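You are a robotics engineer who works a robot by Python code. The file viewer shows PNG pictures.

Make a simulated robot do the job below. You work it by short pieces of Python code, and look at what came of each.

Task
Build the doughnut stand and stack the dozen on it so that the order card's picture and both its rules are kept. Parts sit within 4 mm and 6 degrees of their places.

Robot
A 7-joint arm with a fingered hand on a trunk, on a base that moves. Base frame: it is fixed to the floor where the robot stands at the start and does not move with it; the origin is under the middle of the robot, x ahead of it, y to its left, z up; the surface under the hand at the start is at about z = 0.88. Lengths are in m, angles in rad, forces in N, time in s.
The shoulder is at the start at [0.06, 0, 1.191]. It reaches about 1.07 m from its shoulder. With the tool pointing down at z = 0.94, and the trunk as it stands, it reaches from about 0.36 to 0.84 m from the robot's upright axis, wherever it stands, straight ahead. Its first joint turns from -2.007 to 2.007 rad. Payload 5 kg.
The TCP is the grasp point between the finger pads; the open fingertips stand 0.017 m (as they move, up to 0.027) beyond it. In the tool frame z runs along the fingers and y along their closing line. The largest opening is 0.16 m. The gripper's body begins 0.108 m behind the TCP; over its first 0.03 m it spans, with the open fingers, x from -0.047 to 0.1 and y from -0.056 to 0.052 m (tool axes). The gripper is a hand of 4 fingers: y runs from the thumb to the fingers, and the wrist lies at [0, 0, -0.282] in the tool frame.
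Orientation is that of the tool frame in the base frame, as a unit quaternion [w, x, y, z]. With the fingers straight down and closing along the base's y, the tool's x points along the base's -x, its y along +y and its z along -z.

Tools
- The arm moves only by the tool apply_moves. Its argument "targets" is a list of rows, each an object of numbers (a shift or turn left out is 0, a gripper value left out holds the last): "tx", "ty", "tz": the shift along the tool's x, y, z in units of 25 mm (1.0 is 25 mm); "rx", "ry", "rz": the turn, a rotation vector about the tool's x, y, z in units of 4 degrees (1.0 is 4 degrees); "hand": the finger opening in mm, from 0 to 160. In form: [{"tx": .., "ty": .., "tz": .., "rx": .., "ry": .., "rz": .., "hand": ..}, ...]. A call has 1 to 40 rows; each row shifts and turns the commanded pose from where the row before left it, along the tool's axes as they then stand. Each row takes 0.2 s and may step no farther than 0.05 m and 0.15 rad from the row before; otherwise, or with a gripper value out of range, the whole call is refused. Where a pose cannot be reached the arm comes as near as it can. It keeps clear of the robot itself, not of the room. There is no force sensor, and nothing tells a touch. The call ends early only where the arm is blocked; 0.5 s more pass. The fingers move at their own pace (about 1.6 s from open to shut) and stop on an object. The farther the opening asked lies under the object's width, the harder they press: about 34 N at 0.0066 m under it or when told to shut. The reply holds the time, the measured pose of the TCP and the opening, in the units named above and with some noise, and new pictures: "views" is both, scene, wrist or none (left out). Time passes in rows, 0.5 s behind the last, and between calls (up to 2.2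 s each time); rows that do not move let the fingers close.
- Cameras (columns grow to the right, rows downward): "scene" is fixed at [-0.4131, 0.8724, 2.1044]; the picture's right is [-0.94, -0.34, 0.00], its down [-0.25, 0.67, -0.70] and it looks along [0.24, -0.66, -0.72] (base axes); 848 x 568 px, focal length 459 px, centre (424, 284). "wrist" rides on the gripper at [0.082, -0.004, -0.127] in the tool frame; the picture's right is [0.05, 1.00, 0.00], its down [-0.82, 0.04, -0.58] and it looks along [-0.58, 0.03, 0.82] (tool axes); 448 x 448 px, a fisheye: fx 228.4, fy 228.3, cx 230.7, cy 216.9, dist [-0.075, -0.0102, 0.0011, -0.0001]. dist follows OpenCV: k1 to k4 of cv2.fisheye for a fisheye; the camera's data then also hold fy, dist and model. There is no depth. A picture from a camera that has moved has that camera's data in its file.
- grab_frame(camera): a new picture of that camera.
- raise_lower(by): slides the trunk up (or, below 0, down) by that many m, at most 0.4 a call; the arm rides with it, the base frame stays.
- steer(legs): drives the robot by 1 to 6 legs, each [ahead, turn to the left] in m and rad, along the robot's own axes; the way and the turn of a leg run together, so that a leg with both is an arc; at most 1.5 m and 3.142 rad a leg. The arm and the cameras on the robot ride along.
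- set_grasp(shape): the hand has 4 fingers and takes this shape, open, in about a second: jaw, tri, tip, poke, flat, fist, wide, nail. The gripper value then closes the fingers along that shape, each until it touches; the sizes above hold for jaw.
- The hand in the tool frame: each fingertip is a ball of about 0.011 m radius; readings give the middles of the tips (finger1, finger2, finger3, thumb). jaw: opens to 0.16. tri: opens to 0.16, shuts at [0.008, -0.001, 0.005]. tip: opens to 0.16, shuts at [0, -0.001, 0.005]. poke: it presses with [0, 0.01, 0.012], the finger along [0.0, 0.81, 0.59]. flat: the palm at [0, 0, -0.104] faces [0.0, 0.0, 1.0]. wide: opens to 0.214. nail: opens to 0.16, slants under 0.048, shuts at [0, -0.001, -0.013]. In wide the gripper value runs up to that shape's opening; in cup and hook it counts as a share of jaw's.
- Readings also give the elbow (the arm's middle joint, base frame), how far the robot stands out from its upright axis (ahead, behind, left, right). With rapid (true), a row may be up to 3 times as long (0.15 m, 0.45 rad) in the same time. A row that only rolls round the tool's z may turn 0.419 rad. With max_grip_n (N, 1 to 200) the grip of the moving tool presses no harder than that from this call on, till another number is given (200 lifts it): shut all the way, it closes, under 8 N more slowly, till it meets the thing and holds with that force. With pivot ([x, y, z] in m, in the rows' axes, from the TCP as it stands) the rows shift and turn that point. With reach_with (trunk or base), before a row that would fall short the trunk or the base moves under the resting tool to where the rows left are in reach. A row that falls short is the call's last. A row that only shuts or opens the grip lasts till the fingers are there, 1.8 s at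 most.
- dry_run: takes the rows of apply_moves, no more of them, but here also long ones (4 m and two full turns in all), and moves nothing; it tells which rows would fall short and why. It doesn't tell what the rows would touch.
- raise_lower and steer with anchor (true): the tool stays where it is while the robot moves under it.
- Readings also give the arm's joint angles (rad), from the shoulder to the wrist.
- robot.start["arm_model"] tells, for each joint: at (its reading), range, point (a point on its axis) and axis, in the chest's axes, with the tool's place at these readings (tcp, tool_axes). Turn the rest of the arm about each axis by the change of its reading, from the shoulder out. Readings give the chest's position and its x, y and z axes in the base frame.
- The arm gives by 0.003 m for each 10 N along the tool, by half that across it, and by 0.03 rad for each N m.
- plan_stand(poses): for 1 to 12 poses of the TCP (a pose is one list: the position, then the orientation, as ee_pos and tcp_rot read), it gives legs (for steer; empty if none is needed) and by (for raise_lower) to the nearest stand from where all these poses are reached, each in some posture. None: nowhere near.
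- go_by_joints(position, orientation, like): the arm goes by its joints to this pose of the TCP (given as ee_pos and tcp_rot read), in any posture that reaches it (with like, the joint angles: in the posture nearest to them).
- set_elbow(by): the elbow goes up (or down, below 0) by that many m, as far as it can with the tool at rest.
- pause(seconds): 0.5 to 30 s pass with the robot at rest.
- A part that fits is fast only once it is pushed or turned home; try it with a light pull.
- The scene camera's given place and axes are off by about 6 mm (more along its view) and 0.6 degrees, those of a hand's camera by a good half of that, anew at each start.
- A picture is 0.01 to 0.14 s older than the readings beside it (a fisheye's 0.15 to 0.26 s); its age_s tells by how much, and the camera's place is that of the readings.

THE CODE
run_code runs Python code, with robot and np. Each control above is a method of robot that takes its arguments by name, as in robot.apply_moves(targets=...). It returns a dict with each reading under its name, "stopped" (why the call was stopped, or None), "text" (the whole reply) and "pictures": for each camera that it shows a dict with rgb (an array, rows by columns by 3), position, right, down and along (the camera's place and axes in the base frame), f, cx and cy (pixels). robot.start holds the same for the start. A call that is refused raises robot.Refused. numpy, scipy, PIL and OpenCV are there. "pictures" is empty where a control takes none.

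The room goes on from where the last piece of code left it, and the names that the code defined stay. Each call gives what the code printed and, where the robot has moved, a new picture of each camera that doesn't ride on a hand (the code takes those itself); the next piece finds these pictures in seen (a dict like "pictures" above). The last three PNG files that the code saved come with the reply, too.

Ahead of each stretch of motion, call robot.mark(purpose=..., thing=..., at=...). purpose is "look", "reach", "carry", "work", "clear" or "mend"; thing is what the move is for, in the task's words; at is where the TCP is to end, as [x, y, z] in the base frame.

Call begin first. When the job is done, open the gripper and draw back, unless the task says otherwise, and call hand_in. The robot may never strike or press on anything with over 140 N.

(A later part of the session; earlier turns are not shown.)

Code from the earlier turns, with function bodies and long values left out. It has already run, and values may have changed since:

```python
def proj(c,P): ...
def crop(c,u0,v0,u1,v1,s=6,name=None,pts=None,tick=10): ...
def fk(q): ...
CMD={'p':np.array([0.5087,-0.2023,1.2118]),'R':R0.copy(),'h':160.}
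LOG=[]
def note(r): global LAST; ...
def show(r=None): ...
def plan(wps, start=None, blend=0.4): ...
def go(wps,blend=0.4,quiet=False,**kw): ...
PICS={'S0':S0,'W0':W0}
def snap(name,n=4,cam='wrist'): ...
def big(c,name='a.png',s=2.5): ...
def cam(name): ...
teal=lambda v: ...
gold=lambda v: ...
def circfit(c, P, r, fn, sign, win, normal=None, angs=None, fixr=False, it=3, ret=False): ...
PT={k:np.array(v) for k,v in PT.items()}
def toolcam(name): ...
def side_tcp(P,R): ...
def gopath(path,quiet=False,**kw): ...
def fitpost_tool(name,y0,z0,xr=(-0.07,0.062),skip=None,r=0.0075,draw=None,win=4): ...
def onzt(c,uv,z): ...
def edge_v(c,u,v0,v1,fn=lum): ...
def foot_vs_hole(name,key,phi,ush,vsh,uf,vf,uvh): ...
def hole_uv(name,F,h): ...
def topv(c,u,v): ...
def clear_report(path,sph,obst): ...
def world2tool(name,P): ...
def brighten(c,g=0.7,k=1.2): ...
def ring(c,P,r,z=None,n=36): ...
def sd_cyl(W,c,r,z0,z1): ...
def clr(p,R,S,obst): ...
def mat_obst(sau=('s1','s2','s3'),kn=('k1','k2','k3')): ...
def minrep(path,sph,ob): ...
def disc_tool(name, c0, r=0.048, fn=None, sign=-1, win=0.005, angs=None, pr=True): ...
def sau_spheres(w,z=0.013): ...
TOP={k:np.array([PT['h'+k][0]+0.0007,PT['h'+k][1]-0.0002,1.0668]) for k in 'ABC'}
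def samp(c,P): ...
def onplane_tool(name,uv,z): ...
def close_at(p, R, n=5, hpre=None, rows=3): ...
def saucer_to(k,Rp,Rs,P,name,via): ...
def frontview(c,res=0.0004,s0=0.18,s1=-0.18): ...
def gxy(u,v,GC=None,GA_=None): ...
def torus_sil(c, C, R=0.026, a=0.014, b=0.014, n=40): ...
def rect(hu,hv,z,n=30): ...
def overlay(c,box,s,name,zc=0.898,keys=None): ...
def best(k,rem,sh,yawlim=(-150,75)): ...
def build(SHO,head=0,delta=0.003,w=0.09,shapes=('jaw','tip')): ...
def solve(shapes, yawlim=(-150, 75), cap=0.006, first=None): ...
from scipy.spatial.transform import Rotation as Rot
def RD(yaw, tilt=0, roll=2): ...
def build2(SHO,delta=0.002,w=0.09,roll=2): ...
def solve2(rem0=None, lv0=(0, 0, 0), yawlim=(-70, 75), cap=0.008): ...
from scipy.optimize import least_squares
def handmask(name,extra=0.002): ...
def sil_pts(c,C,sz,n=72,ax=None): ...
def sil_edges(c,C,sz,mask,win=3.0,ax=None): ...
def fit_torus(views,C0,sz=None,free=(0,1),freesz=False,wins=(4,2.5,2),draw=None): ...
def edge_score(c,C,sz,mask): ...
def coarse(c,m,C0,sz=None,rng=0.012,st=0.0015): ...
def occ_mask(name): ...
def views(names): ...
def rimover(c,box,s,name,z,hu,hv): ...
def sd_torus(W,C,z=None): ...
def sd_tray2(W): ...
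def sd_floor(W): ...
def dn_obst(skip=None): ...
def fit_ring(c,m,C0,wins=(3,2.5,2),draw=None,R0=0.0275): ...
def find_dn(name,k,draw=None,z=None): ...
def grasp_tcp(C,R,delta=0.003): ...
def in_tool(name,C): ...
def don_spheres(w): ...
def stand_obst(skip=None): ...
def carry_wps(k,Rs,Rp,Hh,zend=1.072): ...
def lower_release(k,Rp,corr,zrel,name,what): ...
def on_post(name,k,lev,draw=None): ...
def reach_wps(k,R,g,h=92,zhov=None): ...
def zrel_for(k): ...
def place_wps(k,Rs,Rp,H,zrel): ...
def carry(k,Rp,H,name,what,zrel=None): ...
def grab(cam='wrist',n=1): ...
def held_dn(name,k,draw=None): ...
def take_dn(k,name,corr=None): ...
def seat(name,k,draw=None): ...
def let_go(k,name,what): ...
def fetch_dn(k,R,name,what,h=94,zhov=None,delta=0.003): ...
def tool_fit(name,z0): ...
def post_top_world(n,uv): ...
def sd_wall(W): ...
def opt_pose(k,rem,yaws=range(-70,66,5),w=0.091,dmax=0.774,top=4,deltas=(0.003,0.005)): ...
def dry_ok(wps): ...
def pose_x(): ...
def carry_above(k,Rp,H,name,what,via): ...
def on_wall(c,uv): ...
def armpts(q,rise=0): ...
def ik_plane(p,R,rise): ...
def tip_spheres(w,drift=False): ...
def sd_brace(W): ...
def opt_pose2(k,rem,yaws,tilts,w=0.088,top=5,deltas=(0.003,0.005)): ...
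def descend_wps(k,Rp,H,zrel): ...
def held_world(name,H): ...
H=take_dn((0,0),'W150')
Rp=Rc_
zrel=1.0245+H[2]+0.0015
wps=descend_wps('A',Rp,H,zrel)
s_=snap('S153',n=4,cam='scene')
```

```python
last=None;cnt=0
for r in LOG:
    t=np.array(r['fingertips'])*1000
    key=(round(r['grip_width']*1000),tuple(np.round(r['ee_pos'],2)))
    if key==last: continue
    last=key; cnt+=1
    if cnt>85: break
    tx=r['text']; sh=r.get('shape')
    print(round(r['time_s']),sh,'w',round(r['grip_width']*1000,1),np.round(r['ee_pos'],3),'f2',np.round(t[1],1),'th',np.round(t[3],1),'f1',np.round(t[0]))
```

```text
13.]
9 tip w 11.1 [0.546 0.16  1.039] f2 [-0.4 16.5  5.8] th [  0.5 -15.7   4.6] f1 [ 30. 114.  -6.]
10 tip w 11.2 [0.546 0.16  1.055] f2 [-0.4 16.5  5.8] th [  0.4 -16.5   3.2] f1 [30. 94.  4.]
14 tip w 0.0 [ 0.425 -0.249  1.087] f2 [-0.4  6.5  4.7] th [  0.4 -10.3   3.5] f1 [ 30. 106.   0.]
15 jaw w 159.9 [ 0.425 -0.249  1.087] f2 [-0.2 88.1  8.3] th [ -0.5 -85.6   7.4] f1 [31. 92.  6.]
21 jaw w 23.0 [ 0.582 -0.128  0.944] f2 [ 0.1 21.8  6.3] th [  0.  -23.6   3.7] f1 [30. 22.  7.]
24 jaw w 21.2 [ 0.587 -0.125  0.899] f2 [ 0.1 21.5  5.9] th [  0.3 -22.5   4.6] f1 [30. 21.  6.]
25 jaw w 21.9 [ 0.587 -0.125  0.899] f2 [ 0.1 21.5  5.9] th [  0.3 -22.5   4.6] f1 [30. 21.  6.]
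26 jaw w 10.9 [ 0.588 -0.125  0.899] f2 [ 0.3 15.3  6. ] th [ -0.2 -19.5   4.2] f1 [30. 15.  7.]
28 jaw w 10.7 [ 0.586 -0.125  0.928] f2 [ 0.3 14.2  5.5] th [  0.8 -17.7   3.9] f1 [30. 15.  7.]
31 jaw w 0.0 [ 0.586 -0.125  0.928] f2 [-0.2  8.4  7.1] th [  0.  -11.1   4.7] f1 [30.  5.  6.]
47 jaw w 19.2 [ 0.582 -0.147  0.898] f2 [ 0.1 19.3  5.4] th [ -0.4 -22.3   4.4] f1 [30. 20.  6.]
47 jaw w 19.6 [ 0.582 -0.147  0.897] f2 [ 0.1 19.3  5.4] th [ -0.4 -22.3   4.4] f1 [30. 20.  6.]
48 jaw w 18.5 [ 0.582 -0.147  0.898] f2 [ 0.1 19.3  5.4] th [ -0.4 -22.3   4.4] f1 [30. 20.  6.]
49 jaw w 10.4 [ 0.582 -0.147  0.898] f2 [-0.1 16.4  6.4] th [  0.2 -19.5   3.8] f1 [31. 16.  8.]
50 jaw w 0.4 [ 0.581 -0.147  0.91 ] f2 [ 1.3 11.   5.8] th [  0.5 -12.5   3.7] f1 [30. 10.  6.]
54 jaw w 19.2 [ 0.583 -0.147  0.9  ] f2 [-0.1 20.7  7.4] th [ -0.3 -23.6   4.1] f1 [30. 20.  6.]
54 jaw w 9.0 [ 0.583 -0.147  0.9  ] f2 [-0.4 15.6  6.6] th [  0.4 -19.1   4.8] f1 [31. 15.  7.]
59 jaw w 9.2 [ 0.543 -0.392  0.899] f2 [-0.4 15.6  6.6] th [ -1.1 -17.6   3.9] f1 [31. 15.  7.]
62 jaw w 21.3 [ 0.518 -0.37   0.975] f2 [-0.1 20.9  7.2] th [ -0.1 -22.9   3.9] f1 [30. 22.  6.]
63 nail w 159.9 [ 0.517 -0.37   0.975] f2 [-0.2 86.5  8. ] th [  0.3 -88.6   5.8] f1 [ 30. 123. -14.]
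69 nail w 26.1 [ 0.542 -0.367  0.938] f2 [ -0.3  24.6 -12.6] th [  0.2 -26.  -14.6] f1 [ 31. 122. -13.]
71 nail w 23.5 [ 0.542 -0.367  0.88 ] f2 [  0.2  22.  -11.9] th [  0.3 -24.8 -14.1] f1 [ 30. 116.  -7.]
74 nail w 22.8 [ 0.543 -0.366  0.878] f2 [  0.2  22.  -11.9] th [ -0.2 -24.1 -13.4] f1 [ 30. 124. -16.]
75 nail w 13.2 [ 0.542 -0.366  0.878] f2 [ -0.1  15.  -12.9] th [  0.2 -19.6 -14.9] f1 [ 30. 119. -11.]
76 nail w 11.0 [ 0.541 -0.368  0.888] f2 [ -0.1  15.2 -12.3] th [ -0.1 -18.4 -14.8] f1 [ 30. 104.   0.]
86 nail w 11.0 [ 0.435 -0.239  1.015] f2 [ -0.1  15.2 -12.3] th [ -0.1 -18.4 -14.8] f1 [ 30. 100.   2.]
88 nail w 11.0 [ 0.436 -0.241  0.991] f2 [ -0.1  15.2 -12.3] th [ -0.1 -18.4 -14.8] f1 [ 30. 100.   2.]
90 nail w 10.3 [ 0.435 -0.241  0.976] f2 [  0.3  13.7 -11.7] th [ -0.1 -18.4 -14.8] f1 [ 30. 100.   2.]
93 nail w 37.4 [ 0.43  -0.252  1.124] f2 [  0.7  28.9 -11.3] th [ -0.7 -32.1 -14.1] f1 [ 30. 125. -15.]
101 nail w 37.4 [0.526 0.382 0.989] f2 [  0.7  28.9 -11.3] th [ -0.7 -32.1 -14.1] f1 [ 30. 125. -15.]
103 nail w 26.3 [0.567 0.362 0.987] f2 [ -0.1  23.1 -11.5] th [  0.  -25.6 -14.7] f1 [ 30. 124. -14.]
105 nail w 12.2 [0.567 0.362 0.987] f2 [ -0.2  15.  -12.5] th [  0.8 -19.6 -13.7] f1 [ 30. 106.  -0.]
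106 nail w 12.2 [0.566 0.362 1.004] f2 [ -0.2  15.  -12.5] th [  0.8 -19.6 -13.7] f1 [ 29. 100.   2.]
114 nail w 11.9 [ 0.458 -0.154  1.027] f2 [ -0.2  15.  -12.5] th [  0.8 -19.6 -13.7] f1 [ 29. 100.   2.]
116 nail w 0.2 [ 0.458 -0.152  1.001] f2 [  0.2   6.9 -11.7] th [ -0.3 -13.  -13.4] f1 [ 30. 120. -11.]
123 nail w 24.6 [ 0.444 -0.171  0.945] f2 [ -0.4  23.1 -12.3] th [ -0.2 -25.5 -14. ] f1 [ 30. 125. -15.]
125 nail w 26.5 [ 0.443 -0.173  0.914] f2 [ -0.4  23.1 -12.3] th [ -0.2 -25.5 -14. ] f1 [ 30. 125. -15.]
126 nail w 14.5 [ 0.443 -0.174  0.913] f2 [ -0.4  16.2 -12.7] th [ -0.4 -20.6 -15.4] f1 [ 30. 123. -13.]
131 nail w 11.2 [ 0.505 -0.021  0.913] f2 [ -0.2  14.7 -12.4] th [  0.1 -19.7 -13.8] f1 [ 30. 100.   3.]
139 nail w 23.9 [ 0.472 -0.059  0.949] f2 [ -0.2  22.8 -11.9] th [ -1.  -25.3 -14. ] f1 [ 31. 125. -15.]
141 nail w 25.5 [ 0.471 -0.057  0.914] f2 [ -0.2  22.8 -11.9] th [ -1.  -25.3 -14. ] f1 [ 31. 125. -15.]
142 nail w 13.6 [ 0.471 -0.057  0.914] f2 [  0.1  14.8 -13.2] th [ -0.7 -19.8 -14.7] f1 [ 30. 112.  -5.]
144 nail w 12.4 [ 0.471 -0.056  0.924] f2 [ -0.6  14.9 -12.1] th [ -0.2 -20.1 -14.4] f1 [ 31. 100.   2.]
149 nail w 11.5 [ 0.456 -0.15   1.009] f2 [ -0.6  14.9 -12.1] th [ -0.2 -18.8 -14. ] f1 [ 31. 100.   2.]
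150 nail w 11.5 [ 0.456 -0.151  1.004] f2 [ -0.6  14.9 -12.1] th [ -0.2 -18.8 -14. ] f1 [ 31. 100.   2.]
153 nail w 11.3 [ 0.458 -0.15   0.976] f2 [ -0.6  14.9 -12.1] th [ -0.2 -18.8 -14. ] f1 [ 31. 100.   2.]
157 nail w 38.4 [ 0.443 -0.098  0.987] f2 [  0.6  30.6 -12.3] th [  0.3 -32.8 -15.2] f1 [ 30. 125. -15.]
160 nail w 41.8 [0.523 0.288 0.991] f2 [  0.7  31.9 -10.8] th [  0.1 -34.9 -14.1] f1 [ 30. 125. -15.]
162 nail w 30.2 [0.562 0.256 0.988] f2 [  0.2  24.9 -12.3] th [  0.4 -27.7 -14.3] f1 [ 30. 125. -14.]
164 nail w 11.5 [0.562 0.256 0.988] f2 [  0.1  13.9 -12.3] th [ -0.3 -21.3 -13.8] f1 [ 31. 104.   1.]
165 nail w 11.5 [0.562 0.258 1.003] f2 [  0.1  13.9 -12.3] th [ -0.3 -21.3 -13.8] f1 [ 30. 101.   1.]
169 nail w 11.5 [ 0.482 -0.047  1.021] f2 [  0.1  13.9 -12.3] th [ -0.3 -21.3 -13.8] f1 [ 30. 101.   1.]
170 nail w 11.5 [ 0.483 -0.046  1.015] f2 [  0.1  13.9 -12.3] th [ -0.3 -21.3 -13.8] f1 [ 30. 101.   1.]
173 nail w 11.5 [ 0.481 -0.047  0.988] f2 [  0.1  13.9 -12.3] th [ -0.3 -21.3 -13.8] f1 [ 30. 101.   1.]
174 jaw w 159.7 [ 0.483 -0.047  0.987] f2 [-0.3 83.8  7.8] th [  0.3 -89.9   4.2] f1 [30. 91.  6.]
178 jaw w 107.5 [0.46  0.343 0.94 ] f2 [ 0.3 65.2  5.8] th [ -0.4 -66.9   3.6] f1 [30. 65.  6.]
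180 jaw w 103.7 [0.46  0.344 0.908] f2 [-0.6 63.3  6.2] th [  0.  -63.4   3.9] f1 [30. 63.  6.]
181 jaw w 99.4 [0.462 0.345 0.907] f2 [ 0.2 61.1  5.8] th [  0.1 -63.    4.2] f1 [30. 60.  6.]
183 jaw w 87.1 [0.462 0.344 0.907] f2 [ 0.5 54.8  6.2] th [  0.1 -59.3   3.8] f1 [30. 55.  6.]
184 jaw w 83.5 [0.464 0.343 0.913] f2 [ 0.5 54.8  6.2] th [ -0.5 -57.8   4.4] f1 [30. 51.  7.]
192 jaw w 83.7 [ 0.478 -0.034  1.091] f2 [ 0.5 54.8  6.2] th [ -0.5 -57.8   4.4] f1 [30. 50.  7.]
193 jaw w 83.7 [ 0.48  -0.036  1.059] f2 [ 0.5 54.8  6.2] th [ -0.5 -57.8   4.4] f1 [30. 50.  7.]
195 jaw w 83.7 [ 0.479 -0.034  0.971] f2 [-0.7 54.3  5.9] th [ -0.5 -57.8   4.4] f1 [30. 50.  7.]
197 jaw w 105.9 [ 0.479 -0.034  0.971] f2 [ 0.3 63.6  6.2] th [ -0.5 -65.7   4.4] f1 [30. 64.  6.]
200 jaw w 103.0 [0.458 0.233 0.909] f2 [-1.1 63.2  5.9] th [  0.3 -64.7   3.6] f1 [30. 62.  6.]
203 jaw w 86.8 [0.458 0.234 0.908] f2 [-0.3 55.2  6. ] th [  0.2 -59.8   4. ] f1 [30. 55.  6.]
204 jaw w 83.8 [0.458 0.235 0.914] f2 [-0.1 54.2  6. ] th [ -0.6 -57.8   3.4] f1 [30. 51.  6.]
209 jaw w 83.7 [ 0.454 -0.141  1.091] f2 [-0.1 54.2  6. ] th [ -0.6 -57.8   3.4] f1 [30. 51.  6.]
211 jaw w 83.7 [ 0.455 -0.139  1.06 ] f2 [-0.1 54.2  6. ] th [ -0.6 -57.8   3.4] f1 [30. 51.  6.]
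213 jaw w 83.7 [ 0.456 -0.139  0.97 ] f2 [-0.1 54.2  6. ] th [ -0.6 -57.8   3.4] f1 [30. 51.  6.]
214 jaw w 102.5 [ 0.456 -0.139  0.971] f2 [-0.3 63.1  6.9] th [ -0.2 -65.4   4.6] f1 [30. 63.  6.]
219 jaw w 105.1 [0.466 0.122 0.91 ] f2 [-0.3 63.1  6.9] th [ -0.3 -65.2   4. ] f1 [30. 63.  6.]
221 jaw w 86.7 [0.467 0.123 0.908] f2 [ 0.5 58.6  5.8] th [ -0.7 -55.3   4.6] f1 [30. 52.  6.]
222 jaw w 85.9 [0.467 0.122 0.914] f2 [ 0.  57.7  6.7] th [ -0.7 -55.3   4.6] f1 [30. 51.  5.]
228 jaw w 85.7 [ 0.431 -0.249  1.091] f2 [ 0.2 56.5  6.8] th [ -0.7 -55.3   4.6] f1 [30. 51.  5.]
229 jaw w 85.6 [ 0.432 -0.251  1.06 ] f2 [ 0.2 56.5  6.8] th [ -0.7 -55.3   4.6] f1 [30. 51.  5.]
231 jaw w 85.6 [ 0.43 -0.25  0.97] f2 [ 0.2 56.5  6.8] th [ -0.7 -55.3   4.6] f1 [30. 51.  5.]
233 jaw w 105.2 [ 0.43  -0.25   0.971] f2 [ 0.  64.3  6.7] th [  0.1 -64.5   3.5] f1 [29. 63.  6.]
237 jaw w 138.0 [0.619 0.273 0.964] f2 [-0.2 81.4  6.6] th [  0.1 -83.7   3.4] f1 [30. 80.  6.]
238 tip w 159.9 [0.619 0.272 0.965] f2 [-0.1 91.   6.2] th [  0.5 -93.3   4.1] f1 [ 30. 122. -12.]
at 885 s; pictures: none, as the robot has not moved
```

```python
def ikp(p,R,rise,back=0,q0=(0.1,0.4,0,2.0,-0.1,0.8,-0.6)):
    ch=np.array([0.0675-back,0,1.1914+rise])
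    def f(q):
        t,Rq,pts=fk(q); return np.r_[(t+ch-p)*10,Rot.from_matrix(Rq.T@R).as_rotvec(),q[2]]
    o=least_squares(f,q0); return o.x
print([ (np.round(j['range'],2).tolist()) for j in robot.start['arm_model']['joints']] if 'joints' in robot.start['arm_model'] else robot.start['arm_model'].keys())
P_={'k1':[0.5464,0.108,0.915],'k3':[0.555,0.3145,0.915],'A8':[0.48,-0.034,1.08],'A13':[0.48,-0.034,1.13],'B13':[0.455,-0.142,1.13],'C13':[0.43,-0.249,1.13]}
for (yaw,tilt,roll) in ((-90,0,0),(-90,8,0),(-70,0,0)):
    R=RD(yaw,tilt,roll)
    for rise,back in ((0.1,0),(0.18,0),(0.1,0.068),(0.15,0.068)):
        print((yaw,tilt,roll),rise,back,' | '.join(k+' '+str(np.round(ikp(np.array(p),R,rise,back)[[1,3,4,5,6]],2).tolist()) for k,p in P_.items() if k in('k1','k3','A8','A13','B13','C13')))
crop(brighten(PICS['W142'],0.8,1.05),275,232,335,292,s=14,name='a.png')
```

```text
dict_keys(['at', 'range', 'point', 'axis', 'slides', 'tcp', 'tool_axes'])
(-90, 0, 0) 0.1 0 k1 [0.7, 2.14, -0.09, 0.34, 0.17] | k3 [0.83, 1.83, -0.14, 0.57, 0.49] | A8 [0.17, 2.39, -0.18, 0.68, -0.27] | A13 [0.05, 2.35, -0.23, 0.86, -0.32] | B13 [0.06, 2.34, -0.23, 0.86, -0.63] | C13 [0.14, 2.24, -0.23, 0.89, -0.92]
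(-90, 0, 0) 0.18 0 k1 [0.91, 2.07, -0.05, 0.19, 0.2] | k3 [1.0, 1.76, -0.11, 0.44, 0.52] | A8 [0.38, 2.41, -0.1, 0.41, -0.2] | A13 [0.24, 2.4, -0.15, 0.58, -0.24] | B13 [0.25, 2.39, -0.15, 0.58, -0.56] | C13 [0.31, 2.29, -0.16, 0.63, -0.85]
(-90, 0, 0) 0.1 0.068 k1 [0.78, 1.93, -0.12, 0.49, 0.09] | k3 [0.91, 1.62, -0.18, 0.71, 0.38] | A8 [0.3, 2.19, -0.2, 0.76, -0.28] | A13 [0.2, 2.16, -0.24, 0.91, -0.32] | B13 [0.2, 2.16, -0.24, 0.91, -0.58] | C13 [0.25, 2.08, -0.25, 0.94, -0.84]
(-90, 0, 0) 0.15 0.068 k1 [0.9, 1.9, -0.1, 0.41, 0.12] | k3 [1.01, 1.58, -0.16, 0.63, 0.4] | A8 [0.41, 2.21, -0.16, 0.61, -0.24] | A13 [0.3, 2.19, -0.2, 0.76, -0.28] | B13 [0.29, 2.19, -0.2, 0.76, -0.54] | C13 [0.35, 2.11, -0.21, 0.79, -0.8]
(-90, 8, 0) 0.1 0 k1 [0.72, 2.11, -0.47, 0.44, 0.56] | k3 [0.87, 1.74, -0.37, 0.73, 0.65] | A8 [0.17, 2.39, -0.43, 0.69, 0.05] | A13 [0.06, 2.36, -0.43, 0.86, -0.06] | B13 [0.03, 2.38, -0.42, 0.81, -0.36] | C13 [0.09, 2.31, -0.39, 0.77, -0.66]
(-90, 8, 0) 0.18 0 k1 [0.92, 2.03, 2.7, -0.31, -2.22] | k3 [1.04, 1.67, -0.37, 0.62, 0.72] | A8 [0.38, 2.41, -0.5, 0.43, 0.27] | A13 [0.25, 2.41, -0.44, 0.59, 0.12] | B13 [0.23, 2.43, -0.44, 0.53, -0.17] | C13 [0.27, 2.36, -0.4, 0.51, -0.49]
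(-90, 8, 0) 0.1 0.068 k1 [0.8, 1.9, -0.43, 0.58, 0.4] | k3 [0.96, 1.53, -0.39, 0.86, 0.52] | A8 [0.3, 2.19, -0.43, 0.77, -0.0] | A13 [0.2, 2.16, -0.44, 0.92, -0.09] | B13 [0.18, 2.2, -0.43, 0.86, -0.33] | C13 [0.22, 2.15, -0.4, 0.84, -0.6]
(-90, 8, 0) 0.15 0.068 k1 [0.91, 1.86, -0.45, 0.5, 0.47] | k3 [1.06, 1.49, -0.39, 0.79, 0.56] | A8 [0.41, 2.21, -0.43, 0.62, 0.09] | A13 [0.3, 2.19, -0.43, 0.77, -0.0] | B13 [0.28, 2.23, -0.42, 0.71, -0.24] | C13 [0.31, 2.18, -0.4, 0.69, -0.51]
(-70, 0, 0) 0.1 0 k1 [0.7, 2.14, -0.09, 0.34, -0.18] | k3 [0.82, 1.83, -0.14, 0.57, 0.14] | A8 [0.17, 2.39, -0.18, 0.68, -0.62] | A13 [0.05, 2.35, -0.23, 0.86, -0.67] | B13 [0.06, 2.34, -0.23, 0.86, -0.98] | C13 [0.14, 2.24, -0.23, 0.89, -1.27]
(-70, 0, 0) 0.18 0 k1 [0.91, 2.07, -0.05, 0.19, -0.14] | k3 [1.0, 1.76, -0.11, 0.44, 0.17] | A8 [0.38, 2.41, -0.1, 0.41, -0.55] | A13 [0.24, 2.4, -0.15, 0.58, -0.59] | B13 [0.25, 2.39, -0.15, 0.58, -0.91] | C13 [0.31, 2.29, -0.16, 0.63, -1.2]
(-70, 0, 0) 0.1 0.068 k1 [0.78, 1.93, -0.12, 0.49, -0.26] | k3 [0.91, 1.62, -0.18, 0.7, 0.03] | A8 [0.3, 2.19, -0.2, 0.76, -0.63] | A13 [0.2, 2.16, -0.24, 0.91, -0.67] | B13 [0.2, 2.16, -0.24, 0.91, -0.93] | C13 [0.25, 2.08, -0.25, 0.94, -1.19]
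(-70, 0, 0) 0.15 0.068 k1 [0.9, 1.9, -0.1, 0.41, -0.23] | k3 [1.01, 1.58, -0.16, 0.63, 0.05] | A8 [0.41, 2.21, -0.16, 0.61, -0.59] | A13 [0.3, 2.19, -0.2, 0.76, -0.63] | B13 [0.29, 2.19, -0.2, 0.76, -0.89] | C13 [0.35, 2.12, -0.21, 0.79, -1.15]
at 885 s; pictures: a.png
```

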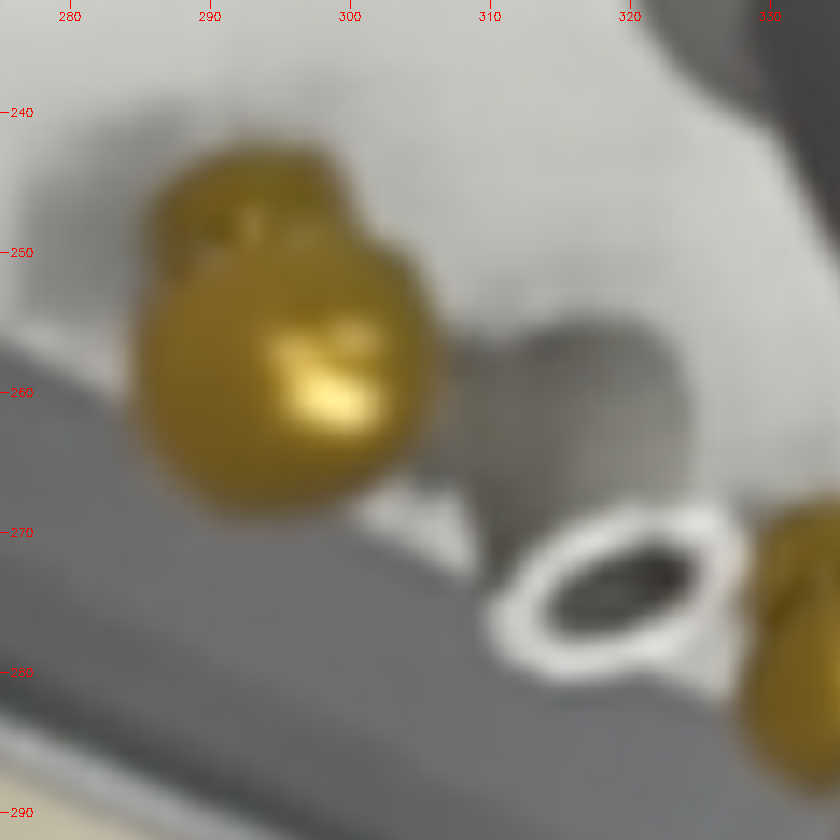

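```python
def ray_of(name,k,P=None):
    c=cam(name); P,r,e=circfit(c,PT[k] if P is None else P,0.0147,gold,-1,0.006,normal=1)
    o=np.array(c['position']); d=P-o; L=np.linalg.norm(d); return o,d/L,r/L,e,P
for k in ('k1','k2','k3'):
    rays=[]
    for n in ('W140','W141','W142','W145','W146','W147','W151','W152','W153'):
        uv=proj(cam(n),PT[k])
        if np.hypot(uv[0]-226,uv[1]-222)>205: continue
        try: o,d,a,e,P=ray_of(n,k)
        except Exception as ex: continue
        Pz=o+d*(0.909-o[2])/d[2]
        print(k,n,np.round(uv),np.round(Pz,4),'r',round(a*np.linalg.norm(Pz-o),4),'res',round(e*1000,2))
ob=dn_obst(); ob.update(mat_obst(()))
for k in ('k1','k2','k3'):
  for roll in (0,3):
    R=RD(-90,0,roll); g=PT[k]*[1,1,0]+[0,0,0.910]-0.005*R[:,2]
    print(k,roll,{q:round(v*1000,1) for q,v in clr(g,R,tip_spheres(0.042),ob).items() if v<0.02},{q:round(v*1000,1) for q,v in clr(g,R,tip_spheres(0.029,True),ob).items() if v<0.02})
```

```text
k1 W140 [281. 203.] [0.5405 0.1088 0.909 ] r 0.0167 res 0.8
k1 W141 [296. 257.] [0.5484 0.108  0.909 ] r 0.0139 res 0.27
k1 W142 [296. 256.] [0.5488 0.1096 0.909 ] r 0.014 res 0.31
k1 W145 [320. 106.] [0.5459 0.1083 0.909 ] r 0.0137 res 0.14
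k1 W146 [350. 110.] [0.5467 0.1076 0.909 ] r 0.0143 res 0.2
k1 W147 [350. 110.] [0.5469 0.1083 0.909 ] r 0.0143 res 0.21
k1 W151 [325. 114.] [0.5461 0.1075 0.909 ] r 0.0138 res 0.12
k1 W152 [345. 119.] [0.5477 0.1094 0.909 ] r 0.0142 res 0.19
k1 W153 [345. 119.] [0.5478 0.1096 0.909 ] r 0.0142 res 0.18
k2 W140 [318. 229.] [0.5524 0.2107 0.909 ] r 0.013 res 0.58
k2 W141 [336. 279.] [0.5456 0.2184 0.909 ] r 0.022 res 0.5
k2 W142 [336. 279.] [0.5543 0.2105 0.909 ] r 0.0106 res 0.68
k2 W145 [353.  69.] [0.5493 0.2123 0.909 ] r 0.0137 res 0.28
k2 W151 [362.  81.] [0.5496 0.212  0.909 ] r 0.0136 res 0.32
k3 W140 [343. 248.] [0.5502 0.3146 0.909 ] r 0.0166 res 1.28
k3 W141 [361. 292.] [0.5536 0.308  0.909 ] r 0.0157 res 1.11
k3 W142 [361. 292.] [0.5485 0.3121 0.909 ] r 0.0163 res 0.72
k1 0 {'k1': 6.0, 'floor': 15.5} {'tray': 17.4, 'k1': -0.5, 'floor': 15.5}
k1 3 {'k1': 6.0, 'floor': 14.2} {'k1': -0.5, 'floor': 14.6}
k2 0 {'k2': 6.0, 'floor': 15.5} {'tray': 13.8, 'k2': -0.5, 'floor': 15.5}
k2 3 {'k2': 6.1, 'floor': 14.2} {'tray': 17.2, 'k2': -0.4, 'floor': 14.6}
k3 0 {'tray': 17.2, 'k3': 6.0, 'floor': 15.5} {'tray': 4.1, 'k3': -0.5, 'floor': 15.5}
k3 3 {'k3': 6.1, 'floor': 14.2} {'tray': 9.3, 'k3': -0.4, 'floor': 14.6}
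at 885 s; pictures: none, as the robot has not moved
```

```python
PT['k1']=np.array([0.5468,0.1083,0.909]); PT['k2']=np.array([0.5498,0.2123,0.909])
Rk=RD(-90,0,0)
pc=CMD['p'].copy(); Rs=CMD['R']; hv=np.array([0.5455,0.1083,0.958])
wps=[dict(p=np.r_[pc[:2],1.088],R=Rs,h=92,v=0.14),
     dict(p=np.r_[pc[:2]+[0.012,0.03],1.105],R=RD(-56,-7,0),h=92,v=0.15),
     dict(p=np.array([0.528,0.075,1.07]),R=RD(-76,-3,0),h=92,v=0.2),
     dict(p=np.array([0.528,0.075,1.07]),R=RD(-76,-3,0),h=42),
     dict(p=hv+[-0.002,-0.004,0.03],R=Rk,h=42,v=0.18),dict(p=hv,R=Rk,h=42,v=0.1),dict(p=hv,R=Rk,h=42,t=0.2)]
ob=dn_obst(); ob.update(stand_obst())
minrep(plan(wps),tip_spheres,ob); minrep(plan(wps)[2:],tip_spheres,ob)
if dry_ok(wps):
    robot.mark(purpose='reach',thing='knob',at=[0.5468,0.1083,0.915])
    go(wps); snap('W154',n=3); big(PICS['W154'],'b.png',2)
```

```text
13 rows; {'stA': (3, 0), 'stB': (17, 0), 'pA': (25, 4), 'k1': (27, 11), 'pB': (43, 0), 'cup1': (47, 11), 'tray': (55, 11)}
11 rows; {'pA': (25, 2), 'k1': (27, 9), 'stA': (33, 0), 'stB': (46, 0), 'cup1': (47, 9), 'tray': (55, 9), 'floor': (58, 9)}
every row is in reach
fingertips at the last pose, as now bent (base frame): [[0.671, 0.139, 0.972], [0.603, 0.109, 0.951], [0.671, 0.079, 0.972], [0.488, 0.109, 0.954]]
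t 888.0 stopped None pos [0.5477 0.1087 0.9589] err mm [2.2 0.4 0.9] rot mrad [ 1.4 -1.4  2.8] w 0.0424
  q [0.044, 0.621, 0.335, 2.166, -0.604, 0.489, 0.548] elbow [0.3841, 0.0037, 1.5836] chest [0.0674, 0.0001, 1.2894]
  tips [[0.0301, 0.1237, -0.0134], [0.0002, 0.0306, 0.006], [-0.0305, 0.1255, -0.0147], [0.0002, -0.0333, 0.0042]]
at 888 s; pictures: scene, b.png
```

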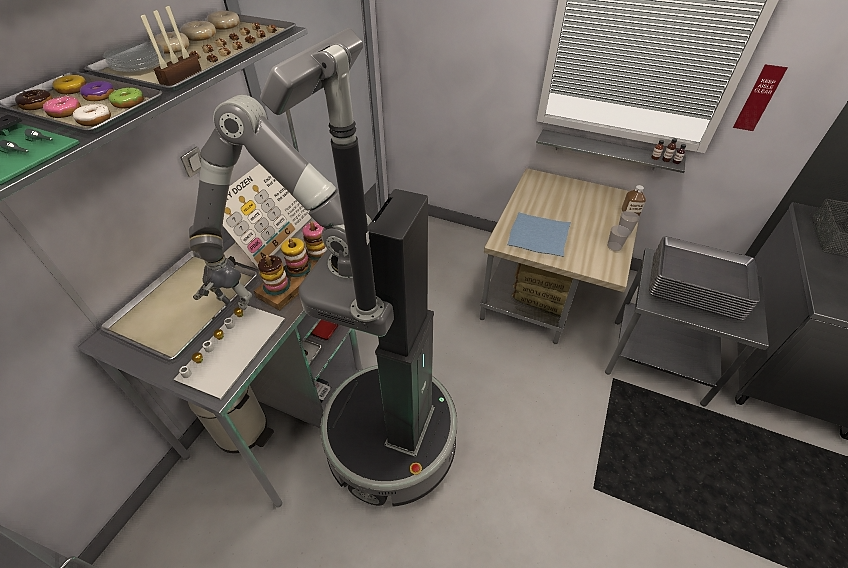

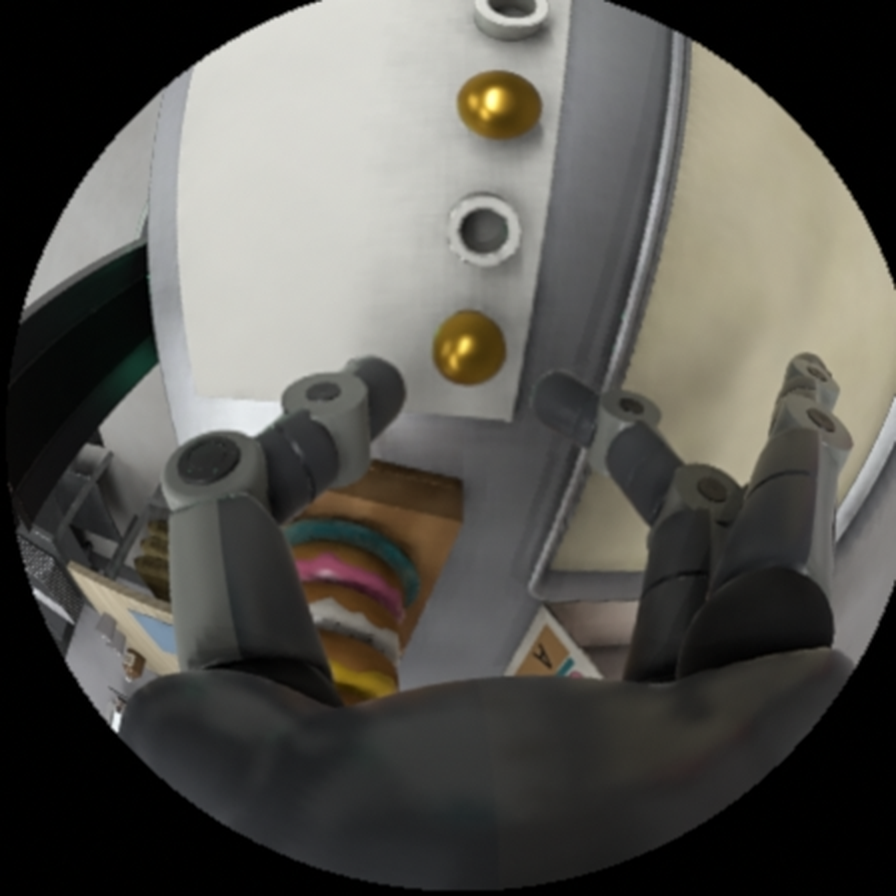

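```python
for k in ('k1','k2'):
    o,d,a,e,P=ray_of('W154',k); Pz=o+d*(0.909-o[2])/d[2]; print(k,np.round(Pz,4),round(a*np.linalg.norm(Pz-o),4),round(e*1000,2))
r=robot.steer(legs=[[-0.10,0]],anchor=True); note(r); print(r['text'][:900]); show(r)
snap('W155',n=3); big(PICS['W155'],'b.png',2)
for k in ('k1','k2'):
    o,d,a,e,P=ray_of('W155',k); Pz=o+d*(0.909-o[2])/d[2]; print(k,np.round(Pz,4),round(a*np.linalg.norm(Pz-o),4),round(e*1000,2))
```

```text
k1 [0.5483 0.106  0.909 ] 0.015 0.13
k2 [0.5524 0.2122 0.909 ] 0.015 0.07
time_s: 890.5
ee_pos: [0.5483, 0.1081, 0.9582]
tcp_rot: [0.0, 0.707, 0.708, 0.001]
grip_width: 0.0424
shape: tip
fingertips: [[0.0301, 0.1237, -0.0134], [0.0002, 0.0306, 0.006], [-0.0305, 0.1255, -0.0147], [0.0002, -0.0333, 0.0042]]
joint angles: [0.091, 0.771, 0.372, 1.85, -0.639, 0.702, 0.384]
elbow: [0.3237, -0.0137, 1.5426]
trunk travel left (down, up): [-0.899, 0.091]
robot x, y, heading: [-0.034, 0.0003, 0.005]
stands out: [0.719, 0.302, 0.345, 0.345]
chest position: [-0.0308, 0.0012, 1.2906]
chest axes: [[1.0, -0.0022, 0.0002], [0.0022, 1.0, -0.0001], [-0.0002, 0.0001, 1.0]]
t 890.5 stopped None pos [0.5483 0.1081 0.9582] err mm [ 2.8 -0.2  0.2] rot mrad [ 1.4 -1.4  1.4] w 0.0424
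  q [0.091, 0.771, 0.372, 1.85, -0.639, 0.702, 0.384] elbow [0.3237, -0.0137, 1.5426] chest [-0.0308, 0.0012, 1.2906]
  tips [[0.0301, 0.1237, -0.0134], [0.0002, 0.0306, 0.006], [-0.0305, 0.1255, -0.0147], [0.0002, -0.0333, 0.0042]]
k1 [0.547  0.1076 0.909 ] 0.0149 0.12
k2 [0.5511 0.2129 0.909 ] 0.0149 0.07
at 891 s; pictures: scene, b.png
```

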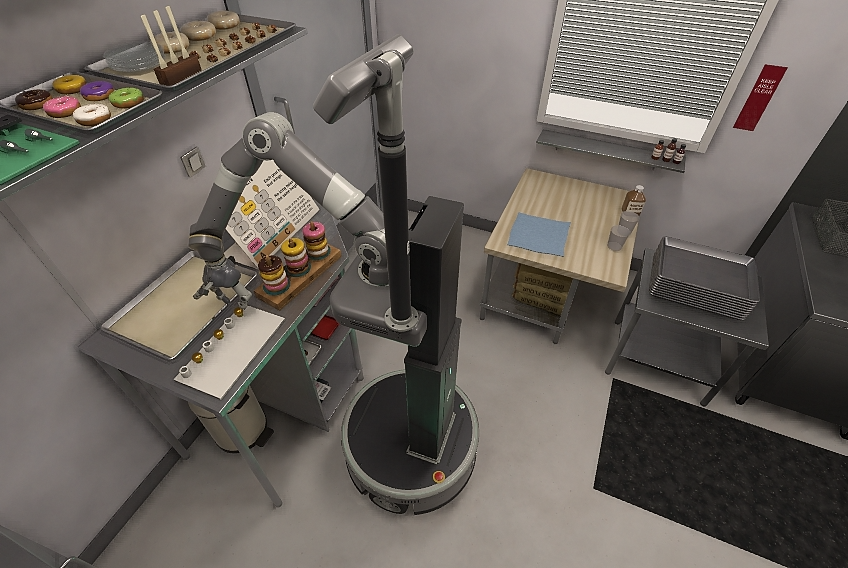

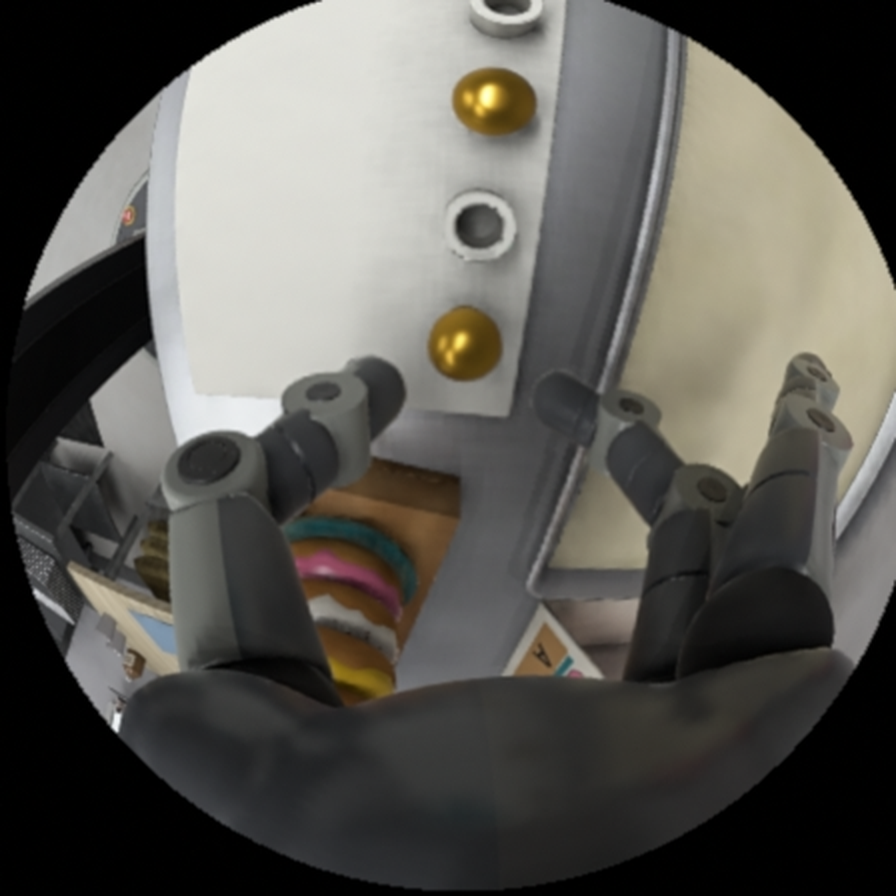

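```python
g=np.r_[CMD['p'][:2],0.9153]
wps=[dict(p=g+[0,0,0.012],R=Rk,h=42,v=0.08),dict(p=g,R=Rk,h=42,v=0.04),dict(p=g,R=Rk,h=42,t=0.3)]
robot.mark(purpose='reach',thing='knob',at=g.tolist())
go(wps); snap('W156',n=4); crop(PICS['W156'],170,140,300,250,s=8,name='a.png')
def knob_tool(name,z=None,P0=(0,0,0.006),r=0.015,angs=None,draw=False):
    ct=toolcam(name)
    P,rr,e,pts=circfit(ct,P0,r,gold,-1,0.005,normal=1,angs=angs,ret=True)
    o=np.array(ct['position']); d=P-o; L=np.linalg.norm(d); d/=L
    Ps=o+d*L*r/rr
    out='by size '+str(np.round(Ps*1000,1))
    if z is not None: Pz=o+d*(z-o[2])/d[2]; out+=' at z '+str(np.round(Pz*1000,1))+' r '+str(round(rr/L*np.linalg.norm(Pz-o)*1000,2))
    print(name,out,'res',round(e*1000,2))
    return Pz if z is not None else Ps
assert True
K=knob_tool('W156',z=LAST['ee_pos'][2]-0.9097)
```

```text
t 892.0 stopped None pos [0.5494 0.1097 0.9158] err mm [3.9 1.4 0.5] rot mrad [ 1.4 -1.4  2.8] w 0.0424
  q [0.058, 0.853, 0.328, 1.829, -0.651, 0.623, 0.431] elbow [0.3432, -0.0062, 1.518] chest [-0.0304, 0.0012, 1.2906]
  tips [[0.0301, 0.1237, -0.0134], [0.0002, 0.0306, 0.006], [-0.0305, 0.1255, -0.0147], [0.0002, -0.0333, 0.0042]]
W156 by size [-1.  -1.7  5.9] at z [-1.1 -1.7  6.1] r 15.03 res 0.18
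at 892 s; pictures: scene, a.png
```

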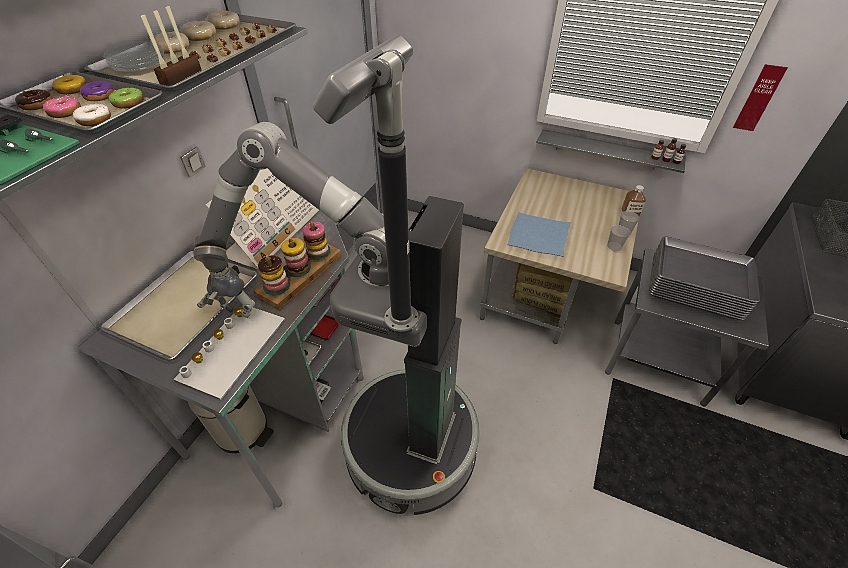

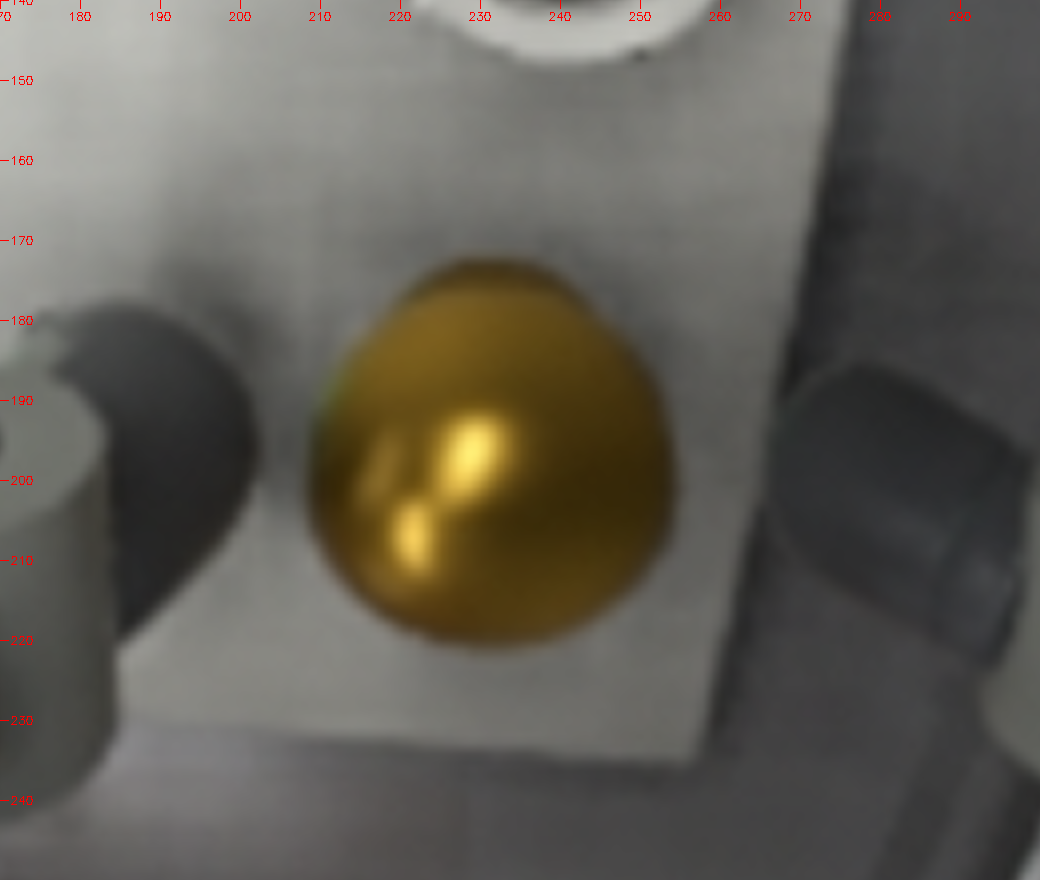

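```python
close_at(CMD['p']+Rk@np.array([-0.0006,-0.0013,0]),Rk,5,hpre=36,rows=3)
snap('W157',n=4); crop(PICS['W157'],170,140,300,250,s=8,name='a.png')
K=knob_tool('W157',z=LAST['ee_pos'][2]-0.9097)
```

```text
t 894.4 stopped None pos [0.5479 0.1092 0.9154] err mm [3.7 1.5 0.1] rot mrad [ 1.4 -1.4  2.8] w 0.0275
  q [0.058, 0.852, 0.326, 1.836, -0.651, 0.618, 0.435] elbow [0.3418, -0.004, 1.5175] chest [-0.0303, 0.0012, 1.2906]
  tips [[0.0303, 0.1112, -0.0038], [-0.0002, 0.0229, 0.006], [-0.0305, 0.1077, -0.0022], [0.0, -0.027, 0.0035]]
W157 by size [ 0.1 -0.8  5. ] at z [-0.3 -0.8  5.7] r 15.08 res 0.23
at 894 s; pictures: scene, a.png
```

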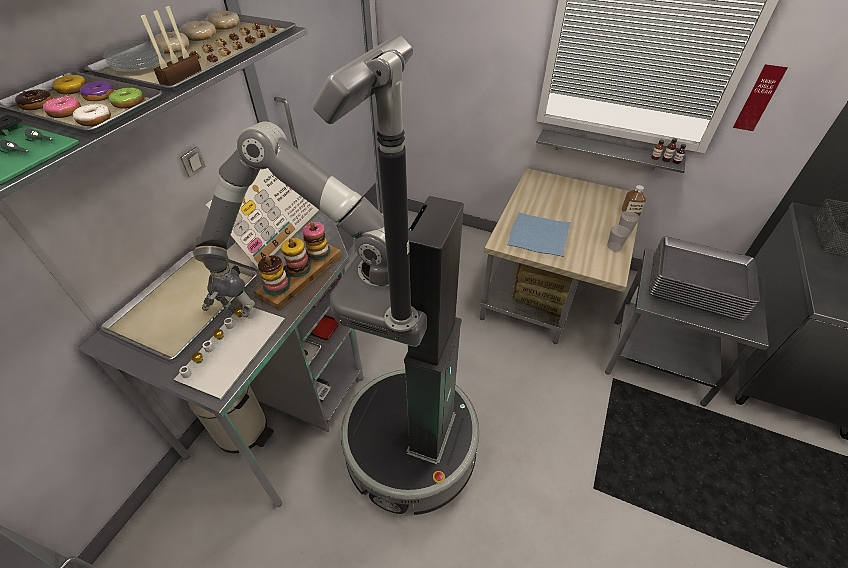

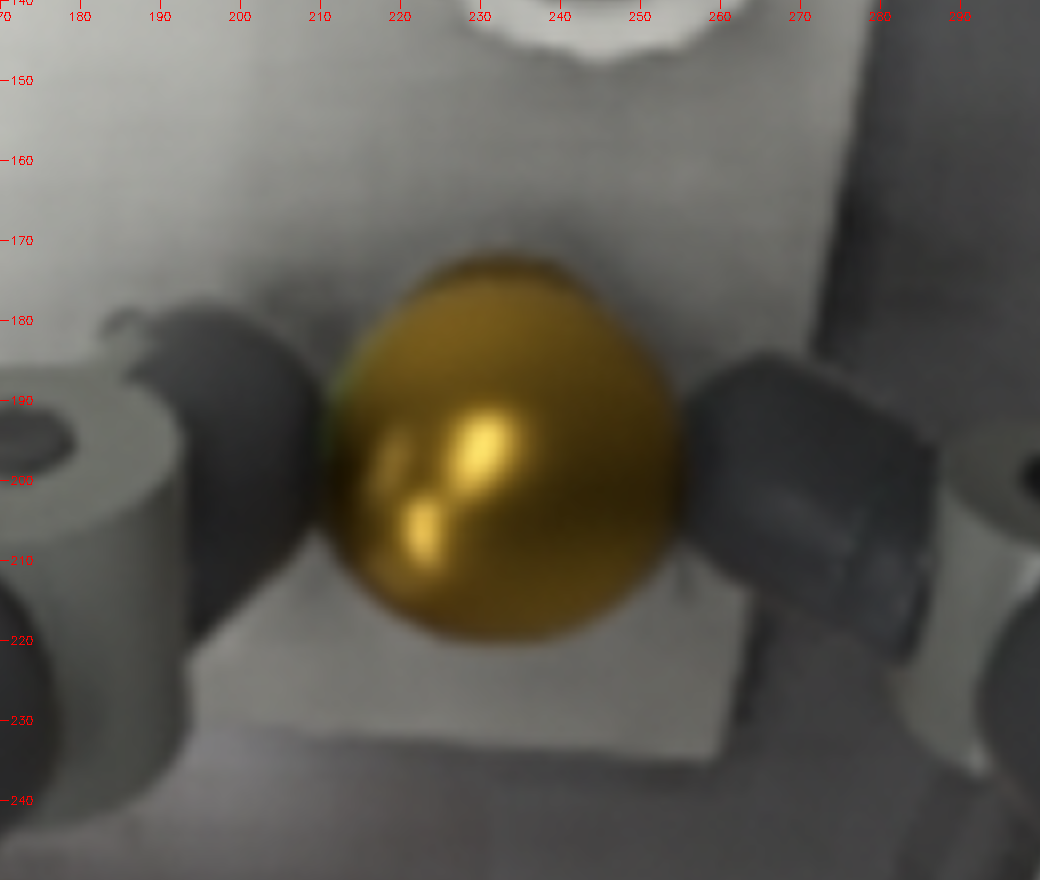

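```python
CMD['p']=CMD['p']+[0.0033,0.001,0]   # re-base my record of the aim after the base step
def knob_spheres(w): return np.vstack([tip_spheres(0.0275,True),[[0,0,0.006,0.015],[0,0,0.018,0.011]]])
def knob_carry_wps(k,R,K,zh=1.126):
    pc=CMD['p'].copy(); ov=TOP[k]-R@K
    w=[dict(p=pc+[0,0,0.04],R=CMD['R'],h=0,v=0.09),
       dict(p=np.array([0.535,max(0.06,pc[1]-0.12),1.075]),R=R,h=0,v=0.19),
       dict(p=np.array([0.512,0.015 if k=='A' else -0.02,1.13]),R=R,h=0,v=0.19)]
    if k!='A': w+=[dict(p=np.r_[ov[:2]+[0.008,0.025],1.133],R=R,h=0,v=0.17)]
    w+=[dict(p=np.r_[ov[:2],zh],R=R,h=0,v=0.07),dict(p=np.r_[ov[:2],zh],R=R,h=0,t=0.3)]
    return w
wps=knob_carry_wps('C',Rk,K)
ob=dn_obst(); ob.update(stand_obst()); ob.pop('k1'); ob.pop('floor')
minrep(plan(wps),knob_spheres,ob)
if dry_ok(wps):
    robot.mark(purpose='carry',thing='knob',at=[0.4305,-0.249,1.081])
    go(wps); snap('W158',n=4); big(PICS['W158'],'b.png',2); crop(brighten(PICS['W158'],0.8,1.05),180,120,290,235,s=8,name='a.png')
    K1=knob_tool('W158',z=K[2])
```

```text
21 rows; {'tray': (21, 0), 'cup1': (23, 0), 'pC': (28, 19), 'pB': (35, 13), 'pA': (36, 9), 'stA': (44, 7), 'stC': (60, 19)}
every row is in reach
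fingertips at the last pose, as now bent (base frame): [[0.546, -0.221, 1.128], [0.458, -0.251, 1.118], [0.543, -0.281, 1.126], [0.408, -0.251, 1.12]]
t 898.9 stopped None pos [ 0.4351 -0.2503  1.1245] err mm [-0.6 -0.9 -1.5] rot mrad [ 1.4 -1.4  2.8] w 0.0274
  q [0.887, 0.351, 0.387, 1.99, -0.431, 0.97, -0.663] elbow [0.1451, -0.1201, 1.6429] chest [-0.0304, 0.0009, 1.2911]
  tips [[0.03, 0.1114, -0.0041], [-0.0002, 0.0229, 0.006], [-0.0305, 0.1009, 0.0021], [0.0, -0.027, 0.0035]]
W158 by size [-1.3 -0.5  6.8] at z [-0.7 -0.5  5.7] r 14.87 res 0.2
at 899 s; pictures: scene, b.png, a.png
```

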